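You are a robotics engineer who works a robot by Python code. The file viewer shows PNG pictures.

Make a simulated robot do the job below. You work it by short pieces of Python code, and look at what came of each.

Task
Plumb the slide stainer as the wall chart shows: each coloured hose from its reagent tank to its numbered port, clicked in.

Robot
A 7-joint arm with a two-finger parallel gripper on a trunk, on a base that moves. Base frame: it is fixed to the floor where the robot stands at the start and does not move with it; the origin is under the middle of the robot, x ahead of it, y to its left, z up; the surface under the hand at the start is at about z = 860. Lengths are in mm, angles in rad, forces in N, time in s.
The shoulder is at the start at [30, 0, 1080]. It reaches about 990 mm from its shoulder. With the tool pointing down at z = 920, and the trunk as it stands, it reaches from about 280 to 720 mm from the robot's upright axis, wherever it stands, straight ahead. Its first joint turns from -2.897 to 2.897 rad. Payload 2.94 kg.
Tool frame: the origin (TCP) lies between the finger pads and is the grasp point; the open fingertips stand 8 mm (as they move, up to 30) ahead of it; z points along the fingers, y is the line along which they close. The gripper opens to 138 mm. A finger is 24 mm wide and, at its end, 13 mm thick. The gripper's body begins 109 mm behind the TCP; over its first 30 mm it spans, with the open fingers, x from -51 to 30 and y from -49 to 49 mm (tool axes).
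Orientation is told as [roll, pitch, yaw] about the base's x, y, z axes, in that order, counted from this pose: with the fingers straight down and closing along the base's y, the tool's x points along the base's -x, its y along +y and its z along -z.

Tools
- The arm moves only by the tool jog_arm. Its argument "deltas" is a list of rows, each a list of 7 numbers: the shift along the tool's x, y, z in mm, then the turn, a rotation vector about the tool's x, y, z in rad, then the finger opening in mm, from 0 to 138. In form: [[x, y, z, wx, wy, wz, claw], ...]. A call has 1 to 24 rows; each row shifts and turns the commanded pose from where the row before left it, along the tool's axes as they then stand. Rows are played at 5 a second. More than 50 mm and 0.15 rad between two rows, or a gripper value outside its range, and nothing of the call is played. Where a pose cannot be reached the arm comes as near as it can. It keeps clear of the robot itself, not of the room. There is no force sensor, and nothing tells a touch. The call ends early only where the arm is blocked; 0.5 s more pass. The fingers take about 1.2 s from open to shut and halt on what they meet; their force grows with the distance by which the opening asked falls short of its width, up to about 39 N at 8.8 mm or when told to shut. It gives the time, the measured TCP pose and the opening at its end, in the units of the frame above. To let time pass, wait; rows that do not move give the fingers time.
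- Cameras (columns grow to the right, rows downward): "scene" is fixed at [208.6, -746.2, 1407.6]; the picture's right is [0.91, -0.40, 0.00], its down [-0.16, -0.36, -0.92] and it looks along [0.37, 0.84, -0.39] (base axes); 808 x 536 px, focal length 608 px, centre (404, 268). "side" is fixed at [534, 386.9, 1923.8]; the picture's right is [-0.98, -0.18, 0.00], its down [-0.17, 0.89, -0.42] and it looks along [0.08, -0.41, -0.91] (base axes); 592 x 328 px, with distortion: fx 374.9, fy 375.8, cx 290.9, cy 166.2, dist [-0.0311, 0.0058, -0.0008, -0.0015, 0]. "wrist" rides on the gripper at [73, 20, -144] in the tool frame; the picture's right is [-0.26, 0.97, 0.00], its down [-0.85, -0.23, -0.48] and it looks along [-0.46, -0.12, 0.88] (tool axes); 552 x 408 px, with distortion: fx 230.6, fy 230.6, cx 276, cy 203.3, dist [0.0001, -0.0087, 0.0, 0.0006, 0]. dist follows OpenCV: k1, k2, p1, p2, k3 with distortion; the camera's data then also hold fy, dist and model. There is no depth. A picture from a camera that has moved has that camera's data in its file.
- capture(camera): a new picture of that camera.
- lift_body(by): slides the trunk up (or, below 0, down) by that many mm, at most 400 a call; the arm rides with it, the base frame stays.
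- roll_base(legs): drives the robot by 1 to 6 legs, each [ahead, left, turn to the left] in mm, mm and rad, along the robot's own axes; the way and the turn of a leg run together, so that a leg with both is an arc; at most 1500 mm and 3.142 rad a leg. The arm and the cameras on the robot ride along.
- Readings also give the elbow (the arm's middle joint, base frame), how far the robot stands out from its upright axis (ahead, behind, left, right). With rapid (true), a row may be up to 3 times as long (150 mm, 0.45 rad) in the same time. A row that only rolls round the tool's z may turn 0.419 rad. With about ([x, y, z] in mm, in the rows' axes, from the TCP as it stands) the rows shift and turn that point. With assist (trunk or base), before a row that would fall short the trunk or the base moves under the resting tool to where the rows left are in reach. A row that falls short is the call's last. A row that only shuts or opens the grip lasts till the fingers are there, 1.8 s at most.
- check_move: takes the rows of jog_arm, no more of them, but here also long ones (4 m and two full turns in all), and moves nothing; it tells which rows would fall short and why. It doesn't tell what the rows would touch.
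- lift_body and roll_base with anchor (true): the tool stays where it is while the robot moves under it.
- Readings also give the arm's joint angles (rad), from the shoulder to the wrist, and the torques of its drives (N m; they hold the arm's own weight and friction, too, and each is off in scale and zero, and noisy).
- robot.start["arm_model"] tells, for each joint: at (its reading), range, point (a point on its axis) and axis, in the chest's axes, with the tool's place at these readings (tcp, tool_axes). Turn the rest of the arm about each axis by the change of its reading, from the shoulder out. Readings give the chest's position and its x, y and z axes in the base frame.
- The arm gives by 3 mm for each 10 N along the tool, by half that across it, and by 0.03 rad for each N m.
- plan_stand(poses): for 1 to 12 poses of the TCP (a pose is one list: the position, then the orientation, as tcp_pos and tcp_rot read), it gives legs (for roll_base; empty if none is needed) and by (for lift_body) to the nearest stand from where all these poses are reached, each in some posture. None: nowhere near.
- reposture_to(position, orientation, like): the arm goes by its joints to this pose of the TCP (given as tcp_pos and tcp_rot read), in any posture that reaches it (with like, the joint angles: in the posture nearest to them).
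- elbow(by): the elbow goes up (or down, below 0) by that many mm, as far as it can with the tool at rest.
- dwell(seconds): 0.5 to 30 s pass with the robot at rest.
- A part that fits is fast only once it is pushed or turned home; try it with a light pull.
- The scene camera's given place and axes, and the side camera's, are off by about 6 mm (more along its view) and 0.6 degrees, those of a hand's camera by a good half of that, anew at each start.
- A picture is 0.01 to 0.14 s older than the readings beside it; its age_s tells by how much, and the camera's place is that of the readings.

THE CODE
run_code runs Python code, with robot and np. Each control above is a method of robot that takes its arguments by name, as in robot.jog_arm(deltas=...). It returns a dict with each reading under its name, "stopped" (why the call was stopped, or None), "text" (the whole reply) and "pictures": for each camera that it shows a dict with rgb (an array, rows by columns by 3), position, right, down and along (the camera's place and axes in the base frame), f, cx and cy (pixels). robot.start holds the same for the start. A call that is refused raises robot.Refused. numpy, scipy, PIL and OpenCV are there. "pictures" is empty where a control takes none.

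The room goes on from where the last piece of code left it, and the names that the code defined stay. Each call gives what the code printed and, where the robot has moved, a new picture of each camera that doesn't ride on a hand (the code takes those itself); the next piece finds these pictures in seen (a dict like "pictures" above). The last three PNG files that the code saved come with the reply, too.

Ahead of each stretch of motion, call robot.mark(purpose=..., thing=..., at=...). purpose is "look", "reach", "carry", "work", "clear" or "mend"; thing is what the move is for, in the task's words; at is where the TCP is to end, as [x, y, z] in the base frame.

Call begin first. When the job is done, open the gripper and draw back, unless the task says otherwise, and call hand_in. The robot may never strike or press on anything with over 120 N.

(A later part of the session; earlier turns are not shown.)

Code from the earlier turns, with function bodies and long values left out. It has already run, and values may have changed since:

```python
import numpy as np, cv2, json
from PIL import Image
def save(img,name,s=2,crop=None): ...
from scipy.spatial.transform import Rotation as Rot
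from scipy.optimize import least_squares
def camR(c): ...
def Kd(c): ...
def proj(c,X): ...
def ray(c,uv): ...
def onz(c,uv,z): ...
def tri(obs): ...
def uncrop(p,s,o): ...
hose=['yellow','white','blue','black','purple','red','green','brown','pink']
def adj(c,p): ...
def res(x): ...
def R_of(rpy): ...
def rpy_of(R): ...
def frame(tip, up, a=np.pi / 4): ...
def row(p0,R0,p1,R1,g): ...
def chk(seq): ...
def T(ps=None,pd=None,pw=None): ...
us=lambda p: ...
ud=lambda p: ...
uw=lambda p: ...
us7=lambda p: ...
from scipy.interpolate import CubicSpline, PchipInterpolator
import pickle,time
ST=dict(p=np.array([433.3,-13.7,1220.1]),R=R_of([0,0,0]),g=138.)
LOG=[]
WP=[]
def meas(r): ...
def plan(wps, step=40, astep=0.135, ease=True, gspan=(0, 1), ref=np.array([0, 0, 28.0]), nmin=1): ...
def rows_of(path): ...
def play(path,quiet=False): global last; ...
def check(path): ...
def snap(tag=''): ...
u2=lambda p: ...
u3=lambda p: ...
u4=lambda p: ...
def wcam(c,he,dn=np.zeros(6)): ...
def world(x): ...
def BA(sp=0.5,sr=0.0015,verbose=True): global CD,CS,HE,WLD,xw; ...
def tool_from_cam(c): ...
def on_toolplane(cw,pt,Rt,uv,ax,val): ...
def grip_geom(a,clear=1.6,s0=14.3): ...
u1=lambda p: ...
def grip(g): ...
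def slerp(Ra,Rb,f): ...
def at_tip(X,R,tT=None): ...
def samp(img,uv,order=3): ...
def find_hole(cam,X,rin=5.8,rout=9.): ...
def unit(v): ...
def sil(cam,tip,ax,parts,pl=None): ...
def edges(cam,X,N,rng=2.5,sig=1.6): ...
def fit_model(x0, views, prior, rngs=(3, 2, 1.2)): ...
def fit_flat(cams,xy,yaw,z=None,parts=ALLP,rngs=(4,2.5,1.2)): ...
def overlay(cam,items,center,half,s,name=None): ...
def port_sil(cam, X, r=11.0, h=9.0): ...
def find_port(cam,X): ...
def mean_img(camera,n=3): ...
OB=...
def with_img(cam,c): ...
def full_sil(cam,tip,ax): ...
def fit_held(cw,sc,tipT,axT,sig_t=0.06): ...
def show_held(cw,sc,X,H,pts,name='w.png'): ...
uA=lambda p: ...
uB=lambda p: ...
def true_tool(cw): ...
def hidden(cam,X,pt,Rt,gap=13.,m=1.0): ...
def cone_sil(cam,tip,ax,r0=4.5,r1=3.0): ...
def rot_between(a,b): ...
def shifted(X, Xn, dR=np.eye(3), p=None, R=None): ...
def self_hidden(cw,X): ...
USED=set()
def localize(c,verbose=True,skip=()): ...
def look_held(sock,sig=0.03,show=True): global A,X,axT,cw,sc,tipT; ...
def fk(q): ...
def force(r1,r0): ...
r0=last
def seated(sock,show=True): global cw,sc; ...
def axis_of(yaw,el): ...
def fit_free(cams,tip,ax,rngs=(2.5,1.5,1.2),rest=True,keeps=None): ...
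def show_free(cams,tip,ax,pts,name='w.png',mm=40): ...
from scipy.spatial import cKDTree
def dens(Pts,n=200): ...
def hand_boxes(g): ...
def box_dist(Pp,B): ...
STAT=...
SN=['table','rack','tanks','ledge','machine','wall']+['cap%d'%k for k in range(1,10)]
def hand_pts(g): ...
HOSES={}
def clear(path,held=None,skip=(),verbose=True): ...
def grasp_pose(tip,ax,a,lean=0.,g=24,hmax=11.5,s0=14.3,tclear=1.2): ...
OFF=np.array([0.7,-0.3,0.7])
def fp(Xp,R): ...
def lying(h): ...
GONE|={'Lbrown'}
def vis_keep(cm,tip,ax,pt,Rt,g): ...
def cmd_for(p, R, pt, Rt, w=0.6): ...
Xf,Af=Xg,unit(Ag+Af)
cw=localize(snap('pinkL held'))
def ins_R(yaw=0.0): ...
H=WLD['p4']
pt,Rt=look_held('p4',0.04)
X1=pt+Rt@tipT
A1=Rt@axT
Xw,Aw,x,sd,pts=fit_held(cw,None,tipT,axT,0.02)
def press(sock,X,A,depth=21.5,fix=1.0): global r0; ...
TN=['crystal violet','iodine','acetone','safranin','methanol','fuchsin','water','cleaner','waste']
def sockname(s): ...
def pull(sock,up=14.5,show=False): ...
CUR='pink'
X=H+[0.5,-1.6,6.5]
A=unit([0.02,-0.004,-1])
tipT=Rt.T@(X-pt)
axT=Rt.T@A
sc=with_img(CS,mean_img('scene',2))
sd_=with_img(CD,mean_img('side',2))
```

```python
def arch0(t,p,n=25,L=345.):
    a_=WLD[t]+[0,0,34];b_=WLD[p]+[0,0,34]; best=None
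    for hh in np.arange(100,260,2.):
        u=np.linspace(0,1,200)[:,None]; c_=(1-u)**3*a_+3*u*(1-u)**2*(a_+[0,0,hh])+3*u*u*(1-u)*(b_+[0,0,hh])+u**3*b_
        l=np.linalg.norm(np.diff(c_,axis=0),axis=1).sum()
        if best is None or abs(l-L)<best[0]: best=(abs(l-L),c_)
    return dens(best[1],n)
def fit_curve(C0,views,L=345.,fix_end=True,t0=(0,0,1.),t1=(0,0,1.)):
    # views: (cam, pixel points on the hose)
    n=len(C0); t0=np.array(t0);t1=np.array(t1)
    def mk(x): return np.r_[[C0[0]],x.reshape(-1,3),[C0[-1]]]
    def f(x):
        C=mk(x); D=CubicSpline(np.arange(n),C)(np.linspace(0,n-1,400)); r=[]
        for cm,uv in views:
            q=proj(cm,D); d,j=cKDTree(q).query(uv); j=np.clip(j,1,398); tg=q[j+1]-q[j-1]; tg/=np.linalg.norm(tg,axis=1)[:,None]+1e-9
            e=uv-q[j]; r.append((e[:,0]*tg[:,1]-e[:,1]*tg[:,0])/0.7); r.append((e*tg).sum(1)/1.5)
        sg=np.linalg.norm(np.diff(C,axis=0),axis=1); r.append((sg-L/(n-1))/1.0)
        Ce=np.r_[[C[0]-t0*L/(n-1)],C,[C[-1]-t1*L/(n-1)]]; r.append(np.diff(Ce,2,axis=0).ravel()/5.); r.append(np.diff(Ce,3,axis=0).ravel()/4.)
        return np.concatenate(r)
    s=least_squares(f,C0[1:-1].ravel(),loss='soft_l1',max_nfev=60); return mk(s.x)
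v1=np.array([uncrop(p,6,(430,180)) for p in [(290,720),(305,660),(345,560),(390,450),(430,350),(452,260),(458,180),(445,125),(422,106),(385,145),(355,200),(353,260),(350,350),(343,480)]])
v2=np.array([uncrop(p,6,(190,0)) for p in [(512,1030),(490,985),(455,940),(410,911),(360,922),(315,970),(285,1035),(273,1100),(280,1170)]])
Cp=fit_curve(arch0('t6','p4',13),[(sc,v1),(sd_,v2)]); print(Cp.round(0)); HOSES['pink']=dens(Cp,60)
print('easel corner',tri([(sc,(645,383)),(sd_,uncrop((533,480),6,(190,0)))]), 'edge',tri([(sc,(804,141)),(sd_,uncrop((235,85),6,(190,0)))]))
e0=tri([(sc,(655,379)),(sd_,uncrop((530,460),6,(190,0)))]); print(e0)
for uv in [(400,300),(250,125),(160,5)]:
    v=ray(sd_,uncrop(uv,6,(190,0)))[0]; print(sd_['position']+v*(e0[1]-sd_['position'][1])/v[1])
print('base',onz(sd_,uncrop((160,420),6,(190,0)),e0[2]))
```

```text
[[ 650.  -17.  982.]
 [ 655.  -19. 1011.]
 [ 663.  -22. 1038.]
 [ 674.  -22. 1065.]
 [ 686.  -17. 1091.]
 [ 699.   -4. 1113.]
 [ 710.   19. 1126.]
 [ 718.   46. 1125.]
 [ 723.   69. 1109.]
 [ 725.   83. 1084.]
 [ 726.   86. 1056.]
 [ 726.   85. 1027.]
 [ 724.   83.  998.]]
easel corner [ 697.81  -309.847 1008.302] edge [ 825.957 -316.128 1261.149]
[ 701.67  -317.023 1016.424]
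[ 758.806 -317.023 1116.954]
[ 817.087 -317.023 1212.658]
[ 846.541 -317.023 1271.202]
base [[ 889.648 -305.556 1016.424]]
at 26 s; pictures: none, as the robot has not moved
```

```python
from scipy.optimize import minimize
STAT=np.r_[STAT,[((695,-900,995),(900,-305,1030)),((720,-900,1030),(900,-305,1090)),((750,-900,1090),(900,-305,1160)),((785,-900,1160),(900,-305,1300))]]; SN+=['easel']*4
NS=14; LS=np.r_[np.full(NS,348./NS),44.5]
RP=dict(Lg=150.,mp=150.,mu=0.6)
def boxsd(Pp,B):
    c=(B[:,0]+B[:,1])/2; h=(B[:,1]-B[:,0])/2; d=Pp[:,None]-c; q=np.abs(d)-h; qp=np.maximum(q,0); o=np.linalg.norm(qp,axis=2)
    sd=o+np.minimum(q.max(2),0); j=sd.argmin(1); i=np.arange(len(Pp)); qp=qp[i,j];o=o[i,j];dd=d[i,j]
    g=np.where(o[:,None]>1e-9,qp/(o[:,None]+1e-12),np.eye(3)[q[i,j].argmax(1)])*np.sign(dd); return sd[i,j],g
# sample points: hose nodes and midpoints, then three on the far plug
Wm=[];Rad=[];Ms=[]
for i in range(NS):
    for f in (.5,1): v=np.zeros(NS+1); v[:i]=1; v[i]=f; Wm.append(v*LS); Rad.append(2.5); Ms.append(LS[0]/2)
for s,r_ in ((11,7.),(31.5,7.),(42.5,3.)): v=np.ones(NS+1); v[-1]=s/44.5; Wm.append(v*LS); Rad.append(r_); Ms.append(0)
Wm=np.array(Wm);Rad=np.array(Rad);Ms=np.array(Ms)
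def rod_step(T,x0,d0,prev,rp=RP,hand=None,end=None,others=None):
    # T: segment directions; x0,d0: root place and direction; end: (place,direction) of a fixed far plug's cone end
    m=Ms.copy(); m[-3:-1]=rp['mp']/2; EI=rp['Lg']**3; kc=300.; Bs=STAT[[0,1,2,3,4]]
    Nn=np.zeros(len(m)) if prev is None else prev[1]; P0=None if prev is None else prev[0]
    for it in range(2):
        def E(v):
            V=v.reshape(-1,3); nr=np.linalg.norm(V,axis=1)[:,None]; t=V/nr; Pp=x0+Wm@t; g=np.zeros_like(Pp)
            e=m@(Pp[:,2]-860); g[:,2]+=m
            sd,n=boxsd(Pp,Bs); pen=np.maximum(Rad-sd,0); e+=.5*kc*pen@pen; g-=kc*pen[:,None]*n; E.N=kc*pen
            if hand is not None:
                sd,n=boxsd((Pp-hand[0])@hand[1],hand[2]); pen=np.maximum(Rad-sd,0); pen[:2]=0; e+=.5*kc*pen@pen; g-=kc*pen[:,None]*(n@hand[1].T)
            if P0 is not None:
                d=(Pp-P0)[:,:2]; s=np.sqrt((d*d).sum(1)+.05); e+=rp['mu']*Nn@s; g[:,:2]+=(rp['mu']*Nn/s)[:,None]*d
            gt=Wm.T@g; tt=np.r_[[d0],t]; k=np.full(NS+1,EI/LS[0]); k[0]*=2;k[-1]*=2; df=np.diff(tt,axis=0)
            e+=.5*k@(df*df).sum(1); gt+=k[:,None]*df; gt[:-1]-=k[1:,None]*df[1:]
            if end is not None:
                d=x0+LS[:-1]@t[:-1]-end[0]; e+=150*d@d; gt[:-1]+=300*LS[:-1,None]*d; d=t[-1]-end[1]; e+=5e5*d@d; gt[-1]+=1e6*d
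            gt=(gt-t*(gt*t).sum(1)[:,None])/nr; E.P=Pp
            return e/1e4,gt.ravel()/1e4
        s=minimize(E,T.ravel(),jac=True,method='L-BFGS-B',options=dict(maxiter=500,ftol=1e-12,gtol=1e-4)); E(s.x)
        T=s.x.reshape(-1,3); T=T/np.linalg.norm(T,axis=1)[:,None]; Nn=.3*Nn+.7*E.N
    return T,(E.P,Nn)
def rod_run(poses,tT,aT,T=None,rp=RP,usehand=True,sub=2,end=None,verbose=False):
    # poses: tool poses; the held plug is the root
    if T is None: T=np.tile(-(poses[0][1]@aT),(NS+1,1))
    prev=None; out=[]; pr=poses[0]
    for ps_ in poses:
        for f in (np.arange(1,sub+1)/sub if ps_ is not pr else [1]):
            p=pr[0]+(ps_[0]-pr[0])*f; R=slerp(pr[1],ps_[1],f); x0=p+R@(tT-aT*44.5)
            T,prev=rod_step(T,x0,-(R@aT),prev,rp,(p,R,hand_boxes(14)) if usehand else None,end)
        pr=ps_; out.append((x0+LS@T,T[-1].copy(),prev[0].copy()))
    return out,T
# replay the first pink carry
sv=dict(ST); ST.update(LOG[2][0]); tT0=np.array([16.5,0,44.7]); aT0=unit([.797,0,.604]); Ra,Rb=LOG[2][0]['R'],LOG[3][0]['R']
w_=lambda Xp,f:(np.array(Xp,float)-slerp(Ra,Rb,f)@tT0,slerp(Ra,Rb,f),0)
pk=[(ST['p'],ST['R'],0)]+plan([w_([586,-192,915],.04),w_([605,-100,995],.55),w_([645,-23,985],.95),w_(WLD['t6']+[0,0,9],1)])+[w_(WLD['t6']-[0,0,11],1)]; ST.update(sv)
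obsP=np.array([(659,27,1043),(657,43,1046),(654,59,1044),(651,76,1035),(647,97,1015),(637,122,982),(629,142,957),(618,165,930)],float)
t0=time.time()
for Lg,mp,mu in [(110,100,.6),(150,100,.6),(150,300,.6),(110,200,.4),(200,300,.6),(150,300,1.)]:
    o,T=rod_run(pk,tT0,aT0,rp=dict(Lg=Lg,mp=mp,mu=mu),usehand=False,sub=1); Pp=dens(o[-1][2][:-3],200)
    print(Lg,mp,mu,o[-1][0].round(0),o[-1][1].round(2),'top',Pp[Pp[:,2].argmax()].round(0),'d',cKDTree(Pp).query(obsP)[0].round(0),round(time.time()-t0,1))
print(Xf,Af)
```

```text
110 100 0.6 [585. 240. 862.] [-0.42  0.54 -0.73] top [ 655.   47. 1048.] d [ 5.  3.  3.  9. 18. 27. 27. 23.] 1.0
150 100 0.6 [606. 256. 863.] [-0.09  0.56 -0.82] top [ 639.   49. 1046.] d [16. 16. 16. 18. 26. 35. 38. 36.] 1.5
150 300 0.6 [591. 242. 862.] [-0.11  0.5  -0.86] top [ 631.   63. 1050.] d [19. 20. 22. 26. 34. 41. 41. 35.] 2.1
110 200 0.4 [578. 253. 862.] [-0.45  0.69 -0.57] top [ 653.   47. 1042.] d [ 7.  5.  4.  2.  9. 18. 18. 16.] 3.0
200 300 0.6 [399.  98. 872.] [-0.5   0.23 -0.83] top [ 573.   18. 1050.] d [ 47.  60.  71.  85. 106. 138. 163. 184.] 3.7
150 300 1.0 [589. 240. 862.] [-0.12  0.49 -0.86] top [ 631.   63. 1050.] d [19. 21. 22. 26. 35. 42. 42. 35.] 4.4
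[583.392 250.688 865.694] [-0.283  0.867 -0.41 ]
at 26 s; pictures: none, as the robot has not moved
```

```python
res_=[]
for Lg in (75,85,95,105):
  for mp in (100,200,400):
    for mu in (.25,.4,.7):
        o,T=rod_run(pk,tT0,aT0,rp=dict(Lg=Lg,mp=mp,mu=mu),usehand=False,sub=1); Pp=dens(o[-1][2][:-3],200)
        d=cKDTree(Pp).query(obsP)[0]; res_.append((d.mean()+np.linalg.norm(o[-1][0]-Xf)/2+20*np.linalg.norm(o[-1][1]-Af),Lg,mp,mu,o[-1][0].round(0),o[-1][1].round(2),d.round(0)))
for r_ in sorted(res_,key=lambda r:r[0])[:7]: print(r_)
```

```text
(np.float64(18.093245554104698), 105, 200, 0.4, array([573., 263., 863.]), array([-0.42,  0.83, -0.36]), array([11., 12., 11.,  8.,  3.,  2.,  4.,  6.]))
(np.float64(18.43123704795634), 105, 200, 0.7, array([586., 237., 862.]), array([-0.36,  0.75, -0.55]), array([ 6.,  5.,  5.,  7., 11., 11.,  6.,  6.]))
(np.float64(21.096207521534552), 105, 400, 0.4, array([586., 239., 863.]), array([-0.31,  0.91, -0.29]), array([11., 10.,  9.,  8.,  8.,  9., 17., 25.]))
(np.float64(24.317930041093092), 105, 400, 0.7, array([587., 236., 863.]), array([-0.3 ,  0.92, -0.27]), array([11., 11.,  9.,  9.,  9., 11., 20., 28.]))
(np.float64(26.873694107860103), 105, 100, 0.7, array([585., 238., 862.]), array([-0.41,  0.62, -0.67]), array([ 3.,  3.,  6., 11., 18., 23., 21., 16.]))
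(np.float64(27.099011669471597), 105, 100, 0.4, array([570., 273., 863.]), array([-0.45,  0.8 , -0.4 ]), array([15., 17., 15., 12.,  5.,  4.,  7.,  9.]))
(np.float64(35.54194463782283), 105, 200, 0.25, array([569., 282., 864.]), array([-0.4 ,  0.87, -0.29]), array([20., 23., 23., 21., 15.,  7.,  5.,  5.]))
at 26 s; pictures: none, as the robot has not moved
```

```python
RP.update(Lg=107.,mp=200.,mu=0.5)
def R_pt(psi,th,a):
    psi,th=np.radians(psi),np.radians(th); h_=np.array([np.cos(psi),np.sin(psi),0]); z_=np.array([0,0,1.])
    return frame(h_*np.cos(th)-z_*np.sin(th),h_*np.sin(th)+z_*np.cos(th),a)
def via(wl,tT,a): return [(np.array(Xp,float)-R_pt(ps,th,a)@tT,R_pt(ps,th,a),0) for Xp,ps,th in wl]
def plan_from(p,R,g,wps,**k):
    sv=dict(ST); ST.update(p=p,R=R,g=g)
    try: return plan(wps,**k)
    finally: ST.update(sv)
def clear_from(p,R,g,path,**k):
    sv=dict(ST); ST.update(p=p,R=R,g=g)
    try: return clear(path,**k)
    finally: ST.update(sv)
def sim_carry(pg,Rg,tT,aT,wl,name,T=None,end=None,every=2):
    a_=np.arctan2(aT[0],aT[2]); path=plan_from(pg,Rg,0,via(wl,tT,a_)); path_=path+[(path[-1][0]-[0,0,17],path[-1][1],0)]
    o,T=rod_run([(pg,Rg,0)]+path_,tT,aT,T=T,end=end,sub=1)
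    clear_from(pg,Rg,0,path_,held=tT,skip=[name])
    for i,(tp,ax,Pp) in enumerate(o):
        if i%every and i<len(o)-1: continue
        Pd=dens(Pp[:-3],80); Pd=np.r_[Pd,Pp[-3:]]; ds=[(round(cKDTree(v).query(Pd)[0].min()-5),k) for k,v in HOSES.items() if k!=name]
        ps_=([(pg,Rg,0)]+path_)[i]
        print(i,(ps_[0]+ps_[1]@tT).round(0),'far tip',tp.round(0),ax.round(2),'top',Pd[Pd[:,2].argmax()].round(0),[d for d in sorted(ds)[:3] if d[0]<25])
    return o,T
a=np.radians(45)
pg,Rg,tT,aT,h=grasp_pose(WLD['Lgreen'],[0,1,0],a,0,g=22,s0=13.5,tclear=0.8); print(h,tT)
H=WLD['p5']
wl=[([540,215,915],92,8),([565,165,1000],120,60),([600,50,1050],175,90),([640,-55,1040],225,90),([700,-35,1000],245,90),(H+[0,-3,14],248,90),(H+[0,0,6],248,90)]
o,T=sim_carry(pg,Rg,tT,aT,wl,'green')
```

```text
5.600000000000021 [13.506  0.    44.386]
 static: 11(table) 38 55 61 62 67 70 74 80 86 89 91 95 99 103 106 108 107 106 104 102 99 97 94 89 65 38 19 9(machine) 8(machine) -3(ledge)
 hoses: 9(brown:5) 32 58 78 94 108 121 132 140 147 143 137 131 126 122 109 97 84 70 56 47 44 44 42 33 11 6(pink:5) 2(pink:6) -7(pink:7) -10(pink:7) -6(pink:7)
0 [538. 230. 869.] far tip [ 538. -207.  869.] [ 0.   -1.    0.04] top [ 538. -205.  869.] [(18, 'brown'), (19, 'red')]
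2 [540. 214. 918.] far tip [ 538. -211.  869.] [ 0.01 -1.    0.04] top [543. 153. 926.] [(19, 'brown'), (19, 'red')]
4 [545. 201. 949.] far tip [ 536. -210.  868.] [-0.07 -1.   -0.  ] top [553. 140. 970.] [(14, 'brown'), (21, 'red')]
6 [551. 190. 971.] far tip [ 537. -197.  866.] [-0.16 -0.98 -0.11] top [ 565.  132. 1005.] [(10, 'brown'), (24, 'red')]
8 [559. 178. 988.] far tip [ 539. -182.  864.] [-0.22 -0.94 -0.28] top [ 579.  109. 1035.] [(10, 'brown')]
10 [ 566.  162. 1003.] far tip [ 544. -165.  863.] [-0.27 -0.88 -0.39] top [ 589.  105. 1061.] [(7, 'brown')]
12 [ 574.  140. 1019.] far tip [ 546. -159.  863.] [-0.3  -0.81 -0.49] top [ 597.   86. 1082.] [(6, 'brown')]
14 [ 581.  111. 1035.] far tip [ 547. -158.  863.] [-0.32 -0.72 -0.62] top [ 600.   65. 1103.] [(6, 'brown')]
16 [ 590.   80. 1046.] far tip [ 547. -158.  862.] [-0.32 -0.59 -0.75] top [ 600.   41. 1120.] [(6, 'brown')]
18 [ 600.   49. 1050.] far tip [ 547. -157.  862.] [-0.11 -0.44 -0.89] top [ 592.   15. 1130.] [(8, 'brown')]
20 [ 609.   12. 1049.] far tip [ 547. -157.  862.] [-0.32 -0.12 -0.94] top [ 604.  -39. 1133.] [(7, 'brown')]
22 [ 619.  -29. 1046.] far tip [ 546. -156.  862.] [-0.46  0.17 -0.87] top [ 619.  -80. 1130.] [(7, 'brown')]
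24 [ 634.  -54. 1042.] far tip [ 546. -156.  862.] [-0.48  0.33 -0.81] top [ 630. -104. 1125.] [(7, 'brown')]
26 [ 671.  -48. 1022.] far tip [ 546. -156.  862.] [-0.67  0.27 -0.69] top [ 668.  -97. 1108.] [(5, 'brown')]
28 [713. -10. 992.] far tip [ 546. -157.  862.] [-0.78  0.06 -0.62] top [ 700.  -59. 1083.] [(3, 'brown'), (24, 'pink')]
30 [723.  33. 970.] far tip [ 545. -157.  862.] [-0.78 -0.16 -0.6 ] top [ 709.  -15. 1062.] [(2, 'brown')]
31 [723.  33. 953.] far tip [ 545. -158.  862.] [-0.78 -0.17 -0.6 ] top [ 705.  -32. 1052.] [(2, 'brown')]
at 26 s; pictures: none, as the robot has not moved
```

```python
pg,Rg,tT,aT,h=grasp_pose(WLD['Lred'],[0,1,0],a,0,g=22,s0=13.5,tclear=0.8)
H=WLD['t4']
for wl in ([([511,255,915],92,10),([560,215,985],115,60),([630,115,1000],170,90),(H+[-2,2,18],180,90),(H+[0,0,6],180,90)],
           [([511,262,915],92,10),([560,235,1000],115,60),([630,125,1010],170,90),(H+[-2,2,18],180,90),(H+[0,0,6],180,90)]):
    o,T=sim_carry(pg,Rg,tT,aT,wl,'red',every=4)
```

```text
static: 11(table) 38 63 78 83 82 81 79 78 77 74 70 66 62 59 55 53 48 19 6(cap4) -7(cap4)
 hoses: 9(green:5) 27 50 69 85 99 110 119 123 127 129 133 137 140 127 114 99 83 67 66 68
0 [509. 266. 869.] far tip [ 509. -171.  869.] [ 0.   -1.    0.04] top [ 509. -169.  869.] [(19, 'green'), (19, 'purple')]
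4 [519. 244. 946.] far tip [ 507. -166.  868.] [-0.09 -1.   -0.  ] top [527. 183. 969.] [(16, 'green'), (19, 'purple')]
8 [550. 224. 980.] far tip [ 512. -135.  864.] [-0.26 -0.93 -0.27] top [ 566.  156. 1030.] [(12, 'green')]
12 [580. 192. 992.] far tip [ 516. -120.  863.] [-0.39 -0.83 -0.39] top [ 597.  138. 1058.] [(8, 'green')]
16 [613. 140. 999.] far tip [ 516. -119.  863.] [-0.54 -0.67 -0.52] top [ 618.  100. 1078.] [(9, 'green')]
20 [650.  83. 954.] far tip [ 515. -119.  863.] [-0.9  -0.21 -0.37] top [ 658.   33. 1046.] [(-2, 'pink'), (6, 'green'), (12, 'brown')]
21 [650.  83. 937.] far tip [ 515. -119.  863.] [-0.91 -0.2  -0.37] top [ 660.   33. 1034.] [(1, 'pink'), (6, 'green'), (12, 'brown')]
 static: 11(table) 38 65 83 87 88 88 89 89 86 82 78 74 70 67 64 62 50 20 6(cap4) -7(cap4)
 hoses: 9(green:5) 29 54 75 94 110 124 135 139 142 144 146 148 145 129 113 98 80 67 66 68
0 [509. 266. 869.] far tip [ 509. -171.  869.] [ 0.   -1.    0.04] top [ 509. -169.  869.] [(19, 'green'), (19, 'purple')]
4 [520. 256. 953.] far tip [ 508. -152.  868.] [-0.09 -1.   -0.01] top [527. 195. 976.] [(16, 'green'), (23, 'purple')]
8 [551. 241. 996.] far tip [ 516. -108.  864.] [-0.26 -0.91 -0.33] top [ 568.  174. 1046.] [(10, 'green')]
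12 [ 582.  210. 1005.] far tip [522. -90. 863.] [-0.4  -0.81 -0.44] top [ 599.  158. 1071.] [(6, 'green')]
16 [ 616.  149. 1010.] far tip [522. -89. 863.] [-0.6  -0.55 -0.58] top [ 623.  110. 1089.] [(4, 'green'), (23, 'brown')]
20 [650.  83. 954.] far tip [521. -89. 863.] [-0.89  0.01 -0.45] top [ 660.   36. 1050.] [(-1, 'pink'), (1, 'green'), (12, 'brown')]
21 [650.  83. 937.] far tip [521. -89. 863.] [-0.89  0.05 -0.45] top [ 664.   19. 1039.] [(1, 'green'), (2, 'pink'), (12, 'brown')]
at 26 s; pictures: none, as the robot has not moved
```

```python
def leave(wl,goal,gend,back=38,gopen=27,rise=0.):
    # open, draw back along the fingers, then flow through fingertip places wl (place, psi, theta) to goal
    p_,Q=ST['p'].copy(),ST['R'].copy(); a_=np.radians(45)
    wps=[(p_-Q[:,2]*back+[0,0,rise],Q,gopen)]+[(fp(Xp,R_pt(ps,th,a_)),R_pt(ps,th,a_),(gopen+gend)/2) for Xp,ps,th in wl]+[(goal[0],goal[1],gend)]
    return plan_from(p_,Q,gopen,wps)
def pre_of(pg,Rg,back=14,up=20): return pg-Rg[:,2]*back+[0,0,up]-OFF
OFF=np.array([0.3,-0.6,0.9])
CUR='red'
path=leave([([600,130,1030],150,55),([525,215,935],97,8)],(pre_of(pg,Rg),Rg),22)
clear(path); check(path)
robot.mark(purpose='clear',thing='pink plug in port 4',at=list(path[1][0])); grip(27)
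robot.mark(purpose='reach',thing='red hose, tank end',at=list(pg)); play(path)
def look_flat(key):
    global cw,pt,Rt
    GONE.add(key); cw=localize(snap(key+' pre')); pt,Rt=true_tool(cw)
    A0=np.array([0,1. if key[0]=='L' else -1.,0]); X0=WLD[key]; kp=vis_keep(cw,X0,A0,pt,Rt,ST['g'])
    x0=np.r_[X0[:2],np.arctan2(A0[1],A0[0])]
    fn=lambda x:tuple(q[kp] for q in full_sil(cw,np.array([x[0],x[1],xw[7]]),axis_of(x[2],0)))
    x,sd,md=fit_model(x0,[(cw,fn)],lambda y:(y-x0)/[5,5,.2],(3,2,1.2))
    Xf=np.r_[x[:2],xw[7]]; Af=axis_of(x[2],0); print(key,Xf,'moved',(Xf-X0).round(1),Af,'med',round(md,2),'tool-cmd',(pt-ST['p']).round(1))
    overlay(cw,[(fn(x)[0],(0,255,255))],proj(cw,Xf-Af*20)[0],(70,45),6,'w.png')
    return Xf,Af
GONE.discard('Lbrown')
Xf,Af=look_flat('Lred')
```

```text
static: 24 41 58 64 70 77 81 85 85 82 77 72 67 65 63 63 63 40 30
 hoses: 9(pink:10) 21 41 58 74 88 102 115 126 120 114 108 105 102 86 70 52 26 18
19 every row is in reach
t 26.7 n 1 tcp [ 702.3   83.9 1000.1] err [-1.7 -0.7  0.7] [ 0.001  0.003 -0.003] gap 27.2 stop None chest 1080.5
t 30.9 n 19 tcp [508.7 216.3 920.3] err [0.1 0.6 1. ] [-0.003 -0.001 -0.001] gap 22.1 stop None chest 1080.5
loc t1:0.2 p3:0.9 Lyellow:0.5 Lwhite:0.2 Lbrown:0.4 [0.196 1.809 1.811 0.003 0.001 0.008]
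Lred [508.729 266.082 868.509] moved [-0.2  0.2  0. ] [-0.014  1.     0.   ] med 0.21 tool-cmd [0.5 1.3 2.1]
at 31 s; pictures: scene, side, w.png
```

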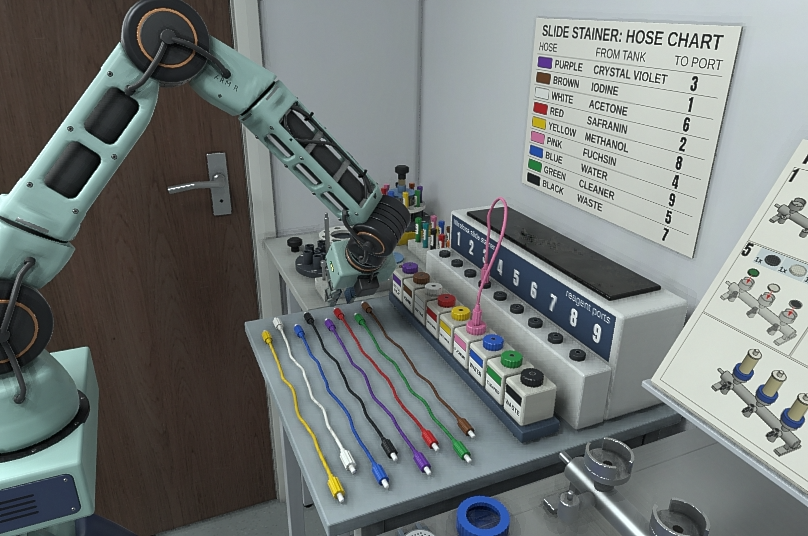

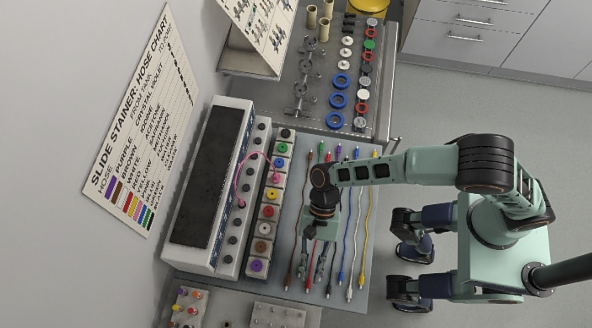

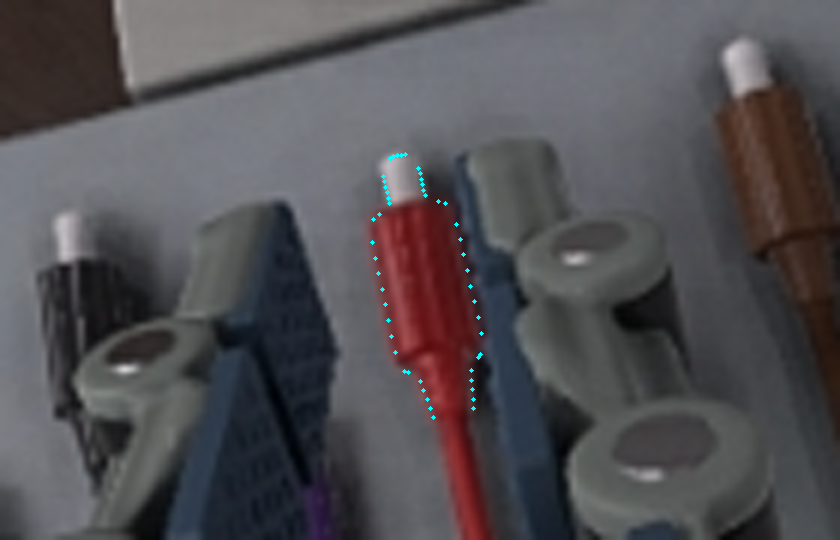

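```python
def collect(i,keys):
    c=WP[i]['c']; cw=WP[i].get('cw') or wcam(c,HE); out=[]
    for k in keys:
        Xk=WLD[k]; uv=proj(cw,Xk)[0]
        if k[0]=='t':
            r_=find_hole(cw,Xk)
            if r_ is not None and r_[1]>18 and r_[2]<0.45*r_[1]: out.append((i,k,r_[0],0.2 if r_[1]>50 else .35))
        elif k[0]=='p':
            r_=find_port(cw,Xk)
            if r_ is not None and r_[1]<0.25: out.append((i,k,r_[0],0.2))
        else:
            A=np.array([0,-1. if k[0]=='R' else 1.,0]); R=camR(cw)
            x,sd,md=fit_model([0,0],[(cw,lambda x:full_sil(cw,Xk+R[:,0]*x[0]+R[:,1]*x[1],A))],lambda y:y/4.,(3.5,2,1.2))
            if md<0.35: out.append((i,k,proj(cw,Xk+R[:,0]*x[0]+R[:,1]*x[1])[0],0.35))
    return out
tags={k['tag']:i for i,k in enumerate(WP)}; print(tags)
new=collect(tags['pinkL pre'],['t1','t2','p1','p2','Lyellow','Lwhite','Lblue','Lblack','Lpurple','Lred','Lgreen','Lbrown'])
new+=collect(tags['p4'],['t3','t4','t5','t7']+['p%d'%k for k in (1,2,3,4,5,6,7,9)])
new+=collect(tags['t6'],['t3','t4','t5','t7','t8']+['p%d'%k for k in (1,2,3,4,5,8,9)])
new+=collect(tags['Lred pre'],['t1','t2','p1','p2','Lyellow','Lwhite','Lred','Lbrown'])
OB+=new; cs_=BA(0.8,0.002)
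for j,k,uv,s in new:
    e=uv-proj(cs_[j],WLD[k])[0]
    if np.abs(e).max()>0.45: print(j,k,e)
save(WP[-1]['c']['rgb'],'w.png',2)
print(true_tool(cs_[tags['Lred pre']])[0]-ST['p'],WLD['Lred'])
```

```text
{'start': 0, 'pinkR pre': 1, 'pinkR at': 2, 'pinkR closed': 3, 't6 pre': 4, 't6': 5, 't6 in': 8, 'pinkL pre': 9, 'pinkL held': 10, 'p4': 11, 'p4 in': 13, 'Lred pre': 14}
0 rms px 0.17 32 [ 0.301 -0.174  0.574 -0.002  0.002  0.   ]
1 rms px 0.08 11 [ 0.122 -0.923 -1.089 -0.001 -0.001 -0.001]
2 rms px 0.1 10 [-0.63   0.522  0.004 -0.002  0.    -0.002]
4 rms px 0.18 6 [-0.325 -0.995 -0.113  0.002  0.     0.004]
5 rms px 0.16 12 [ 1.038  0.908  0.05   0.    -0.001 -0.002]
9 rms px 0.74 11 [-0.975  0.018 -0.262 -0.001 -0.004  0.   ]
11 rms px 0.1 12 [ 0.155  0.368 -0.395 -0.001  0.002 -0.002]
14 rms px 0.58 5 [ 0.23  -0.268  1.551 -0.003 -0.001  0.005]
scene rms px 0.27 36 
side rms px 0.18 32 
cams [ 3.123 12.086 -6.429 -0.007 -0.006  0.003 -1.248  4.321  4.19  -0.007  0.002 -0.   ] 
HE [ 0.086 -4.717  1.764 -0.    -0.002 -0.002] [0.467 0.532 0.579 0.002 0.001 0.001] 
world [650.87   31.569 946.909  73.074  16.167   0.001  50.162 866.927] [0.522 0.406 0.714 0.174 0.124 0.001 0.105 0.868]
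9 p1 [1.395 0.114]
9 p2 [-1.077 -0.619]
9 Lyellow [-1.466  0.134]
9 Lwhite [2.041 0.351]
9 Lblue [-0.657 -0.105]
9 Lblack [0.531 0.035]
9 Lred [-0.531 -0.412]
9 Lbrown [0.404 0.69 ]
14 Lyellow [ 0.545 -0.39 ]
14 Lwhite [-0.633 -0.029]
14 Lbrown [-0.812 -1.273]
[ 1.156 -1.548  1.529] [508.447 264.661 866.927]
at 31 s; pictures: w.png
```

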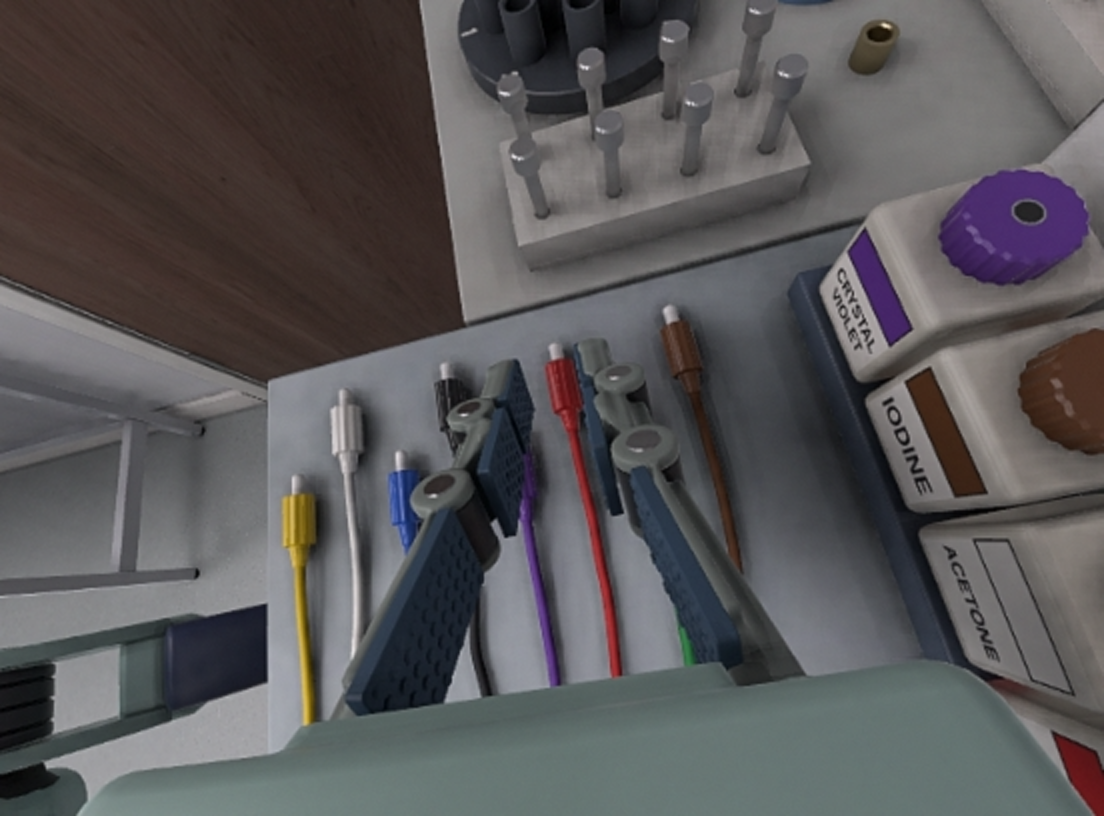

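```python
for rep in range(2):
    ids=sorted({o[0] for o in new})
    for i in ids: WP[i]['cw']=cs_[i]
    OB=[o for o in OB if o[0] not in ids]
    new=collect(9,['t1','t2','p1','p2','Lyellow','Lwhite','Lblue','Lblack','Lpurple','Lred','Lgreen'])+collect(11,['t3','t4','t5','t7']+['p%d'%k for k in (1,2,3,4,5,6,7,9)])+collect(5,['t3','t4','t5','t7','t8']+['p%d'%k for k in (1,2,3,4,5,8,9)])+collect(14,['t1','Lyellow','Lwhite','Lred'])
    if rep==1: new=[o for o in new if np.abs(o[2]-proj(cs_[o[0]],WLD[o[1]])[0]).max()<0.8]
    OB+=new; cs_=BA(0.8,0.002,verbose=rep==1)
for j,k,uv,s in new:
    e=uv-proj(cs_[j],WLD[k])[0]
    if np.abs(e).max()>0.45: print(j,k,e)
dF=np.zeros(3); K=[]
for j,uA,uB,L_ in ((1,lambda p:uncrop(p,10,(230,140))+[0,0.2],lambda p:uncrop(p,10,(430,330))+[0,0.2],[((810,450),(400,552)),((25,645),(750,442))]),(2,lambda p:uncrop(p,8,(200,120))+[0,0.2],lambda p:uncrop(p,10,(430,340))+[0,0.2],[((865,527),(463,742)),((278,671),(778,632))])):
    p1,R1_=true_tool(cs_[j]); K+=[R1_.T@(tri([(cs_[j],uA(a_)),(CS,uB(b_))])-p1) for a_,b_ in L_]
print(np.array(K)); dF=np.mean(K,0)-[13.17,0,-9.21]; print('dF',dF)
TZ=xw[7]-7; STAT[0,1,2]=TZ
for i in (1,2,4,5,9,11,14): print(i,true_tool(cs_[i])[0]-WP[i]['cp'],Rot.from_matrix(true_tool(cs_[i])[1]@WP[i]['cR'].T).as_rotvec())
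```

```text
0 rms px 0.14 32 [ 0.346 -0.005  0.66  -0.002  0.001  0.   ]
1 rms px 0.08 11 [ 0.089 -0.873 -0.955 -0.    -0.001 -0.002]
2 rms px 0.09 10 [-0.612  0.477  0.185 -0.001  0.    -0.003]
4 rms px 0.19 6 [-0.374 -1.07   0.034  0.001  0.     0.004]
5 rms px 0.16 12 [ 0.931  0.72   0.183 -0.    -0.001 -0.002]
9 rms px 0.3 9 [-0.498 -0.058 -0.774  0.    -0.001 -0.   ]
11 rms px 0.09 12 [-0.122  0.187 -0.487 -0.001 -0.    -0.001]
14 rms px 0.21 4 [ 0.279  0.005  1.335 -0.    -0.001  0.005]
scene rms px 0.29 36 
side rms px 0.16 32 
cams [ 2.457 12.835 -6.363 -0.008 -0.006  0.003 -1.738  3.998  4.154 -0.007  0.001 -0.   ] 
HE [ 0.478 -4.368  1.623  0.001 -0.003 -0.002] [0.446 0.515 0.569 0.001 0.001 0.001] 
world [650.546  31.713 947.286  73.066  16.128   0.001  50.128 867.007] [0.503 0.392 0.696 0.173 0.12  0.001 0.105 0.85 ]
9 Lblue [-0.696 -0.127]
9 Lblack [0.474 0.014]
9 Lred [ 0.708 -0.015]
[[ 13.413  26.717  -7.534]
 [ 13.252 -25.852  -7.665]
 [ 13.498  24.933  -8.083]
 [ 13.342 -23.728  -8.066]]
dF [0.206 0.517 1.373]
1 [-2.061 -2.525 -0.594] [-0.001  0.003 -0.006]
2 [-0.363 -2.345  0.259] [-0.003  0.004 -0.001]
4 [ 0.524 -0.827  0.089] [-0.     0.001  0.004]
5 [ 1.201 -0.655 -0.317] [-0.004  0.002 -0.001]
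9 [-0.92   0.319 -1.27 ] [ 0.003 -0.    -0.004]
11 [ 0.551 -2.585  0.079] [-0.001 -0.001 -0.003]
14 [0.455 0.438 0.818] [-0.002 -0.001  0.001]
at 31 s; pictures: none, as the robot has not moved
```

```python
OFF=np.array([0,-1.,0])
for h_ in hose[:-1]: HOSES[h_]=lying(h_)
HOSES['pink']=HOSES['pink']+[0.2,-1.1,-1.0]
def take(Xf,Af,a,lean=0.,g=22,hmax=9.5,tclear=0.5,s0=13.5):
    global tipT,axT,cw,pt,Rt,pg,Rg
    pg,Rg,tT,aT,h=grasp_pose(Xf,Af,a,lean,g=g,s0=s0,tclear=tclear,hmax=hmax)
    q,Q=cmd_for(pg,Rg,pt,Rt,0.7); path=plan([(q,Q,g)],step=15); print('h',round(h,1)); clear(path,skip=[CUR])
    play(path,True); grip(0)
    cw=localize(snap(CUR+' held')); pt,Rt=true_tool(cw)
    tipT=Rt.T@(Xf-pt); axT=Rt.T@Af; print('in hand',tipT.round(1),axT.round(3),'planned',tT.round(1))
    tipT[1]=0; axT[1]=0; axT=unit(axT)
    X,A,x,sd,pts=fit_held(cw,None,tipT,axT,0.003); print('slip',x.round(2)); tipT=tipT+axT*x[0]*0.8
    overlay(cw,[(pts[0],(0,255,255))],proj(cw,X-A*20)[0],(50,35),7,'w.png')
Xf,Af=look_flat('Lred')
take(Xf,Af,a)
```

```text
loc t1:0.2 p3:0.3 Lyellow:0.4 Lwhite:0.2 Lbrown:0.5 [ 2.175 -0.276  0.835  0.002  0.005  0.008]
Lred [509.105 265.208 867.007] moved [-0.2  0.1  0. ] [-0.016  1.     0.   ] med 0.22 tool-cmd [1.3 0.5 0.6]
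h 5.9
 static: 25 15 4(table) 0(table)
 hoses: 16 7(purple:10) 3(purple:10) 3(purple:10)
t 32.9 n 1 tcp [507.8 222.4 888.1] err [-1.1 -1.8 -0. ] [0.003 0.002 0.005] gap 12.8 stop None chest 1080.5
loc p1:0.3 Lyellow:0.3 Lwhite:0.3 Lblack:1.0 Lbrown:0.4 [ 0.111 -0.164  0.037  0.001  0.002 -0.002]
in hand [14.4  1.8 44.7] [ 0.704 -0.001  0.71 ] planned [13.7  0.  44.2]
slip [-0.19 -0.35  0.13 -0.   -0.01]
at 33 s; pictures: scene, side, w.png
```

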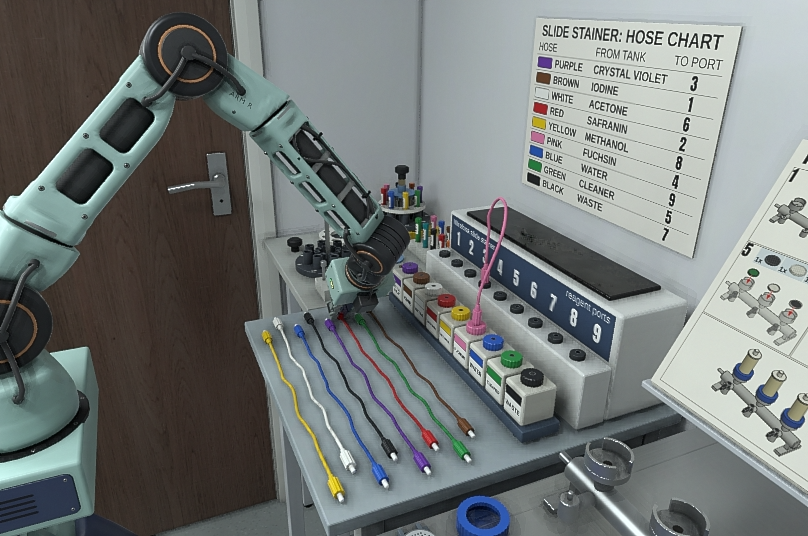

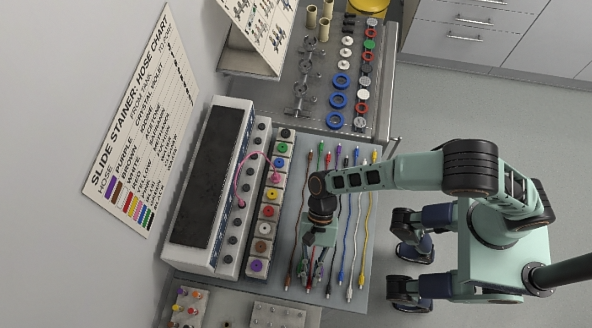

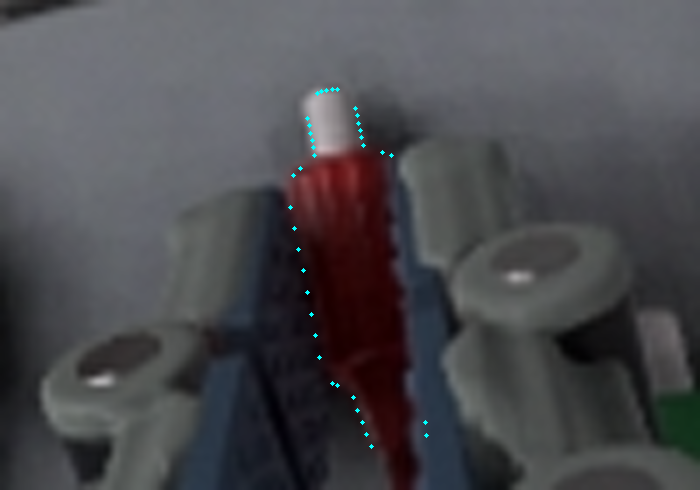

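```python
GONE|={'Rred','Lred','Lbrown'}; del HOSES['red']
def carry(sock,wl,psi=180,hover=6.,sig=0.03):
    global pt,Rt,H
    H=WLD[sock]; a_=np.arctan2(axT[0],axT[2])
    wps=[(p-OFF,R,g) for p,R,g in via(wl+[(H+[0,0,hover],psi,90)],tipT,a_)]
    path=plan(wps); clear(path,held=tipT,skip=[CUR])
    robot.mark(purpose='carry',thing='%s hose to %s'%(CUR,sockname(sock)),at=list(path[-1][0]-[0,0,hover+11]))
    play(path); print(last['joint angles'])
    pt,Rt=true_tool(wcam(robot.capture(camera='wrist')['pictures']['wrist'],HE))
    pt,Rt=look_held(sock,sig); print('by grasp',(pt+Rt@tipT-H).round(2),(Rt@axT).round(3))
H=WLD['t4']
carry('t4',[([511,254,913],92,10),([560,213,983],115,60),([630,113,998],170,90),(H+[-2,2,18],180,90)])
```

```text
static: 10(table) 37 62 77 82 81 80 78 76 75 73 69 65 61 57 54 51 46 18 5(cap4)
 hoses: 9(green:5) 26 50 69 85 99 110 119 123 127 129 133 137 140 127 113 99 83 66 66
t 37.5 n 20 tcp [627.   81.9 994.2] err [-2.3 -0.9 -0.8] [-0.006 -0.001 -0.001] gap 12.4 stop None chest 1080.3
[-0.613, 0.349, -0.473, 2.046, -0.438, 0.017, 0.661]
loc t1:0.2 p1:0.1 t2:0.3 p2:0.1 t3:0.0 p3:0.2 t5:0.0 p6:0.2 t7:0.0 p7:1.4 t8:0.0 p8:0.2 t9:1.8 p9:0.2 [-0.377  0.749 -0.147 -0.001 -0.001 -0.   ]
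t4 tip-hole [0.86 1.1  4.08] axis [-0.011 -0.024 -1.   ] slip [ 0.2   0.24 -0.07  0.01 -0.02] sd [0.24 0.01] tool-cmd [ 1.1  0.6 -1.7]
by grasp [1.12 1.39 4.27] [ 0.    -0.005 -1.   ]
at 37 s; pictures: scene, side, w.png
```

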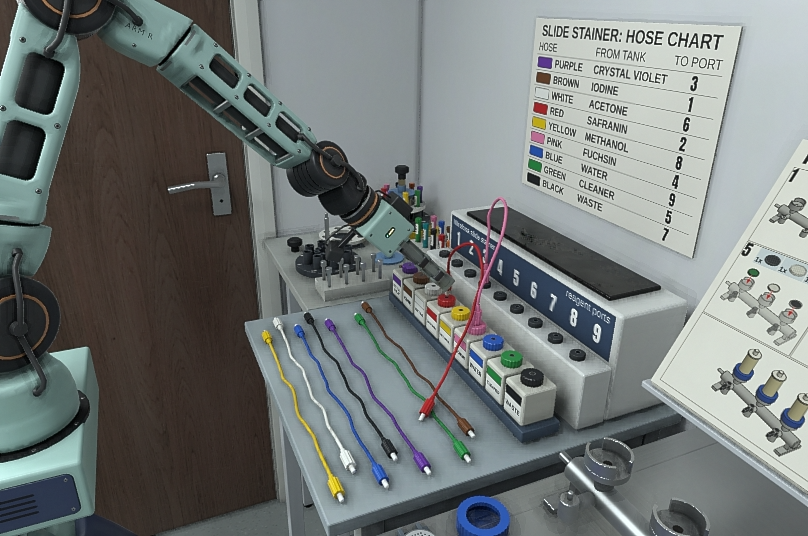

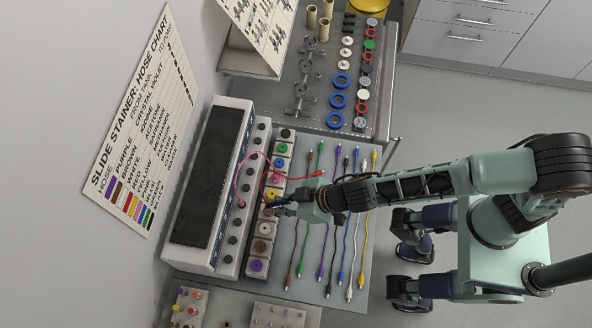

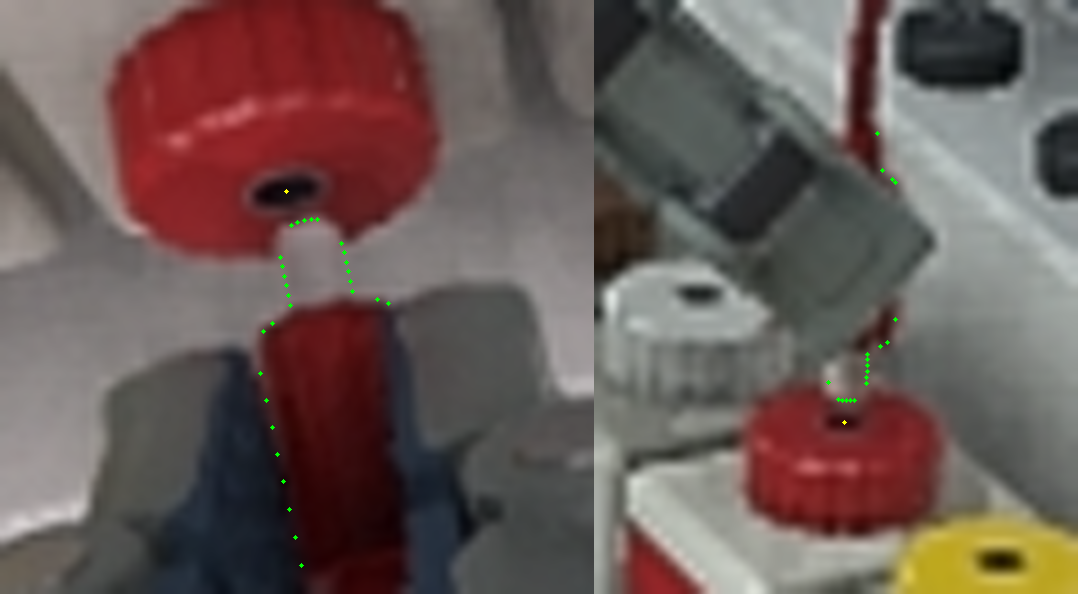

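```python
def seat(sock,X,A,fix=0.7):
    global tipT,axT
    tipT=Rt.T@(X-pt); axT=Rt.T@A
    e=press(sock,X,A,fix=fix)
    if e[2]<-10.0 and np.hypot(e[0],e[1])<2.2:
        e=pull(sock); print('HOLDS' if e[2]<-9.6 else 'CAME OUT')
    else: print('NOT SEATED')
seat('t4',X,A)
sc=with_img(CS,mean_img('scene',2)); sd_=with_img(CD,mean_img('side',2))
def show2(cs_px,cd_px,hs=50,hd=35,name='w2.png'):
    global o_s,o_d
    o_s=(int(cs_px[0]-hs),int(cs_px[1]-hs)); o_d=(int(cd_px[0]-hd),int(cd_px[1]-hd))
    i1=cv2.resize(sc['rgb'][o_s[1]:o_s[1]+2*hs,o_s[0]:o_s[0]+2*hs],(700,700),interpolation=cv2.INTER_CUBIC); i2=cv2.resize(sd_['rgb'][o_d[1]:o_d[1]+2*hd,o_d[0]:o_d[0]+2*hd],(700,700),interpolation=cv2.INTER_CUBIC)
    Image.fromarray(np.hstack([i1,i2])).save(name); show2.k=(700/(2*hs),700/(2*hd))
def tri2(ps_,pd_): return tri([(sc,uncrop(ps_,show2.k[0],o_s)),(sd_,uncrop((pd_[0]-700,pd_[1]),show2.k[1],o_d))])
show2((440,395),(305,175))
```

```text
t 39.1 n 6 tcp [625.6  81.1 978.1] err [-1.8  0.1  8.9] [ 0.003 -0.02   0.005] gap 12.4 stop None chest 1080.2
force [-1.8  0.9 15.1]
t4 tip by tool [ -0.1  -0.3 -10.6] tool-cmd [0.9 0.1 8.7]
t 39.7 n 2 tcp [627.3  81.3 978.8] err [-0.6  0.3 -4.9] [-0.002  0.008  0.001] gap 12.4 stop None chest 1079.7
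force [ 0.6  0.5 -5.4]
t4 tip by tool [ -0.1  -0.2 -10.5] tool-cmd [ 1.4  0.3 -5.1]
HOLDS
at 40 s; pictures: scene, side, w.png, w2.png
```

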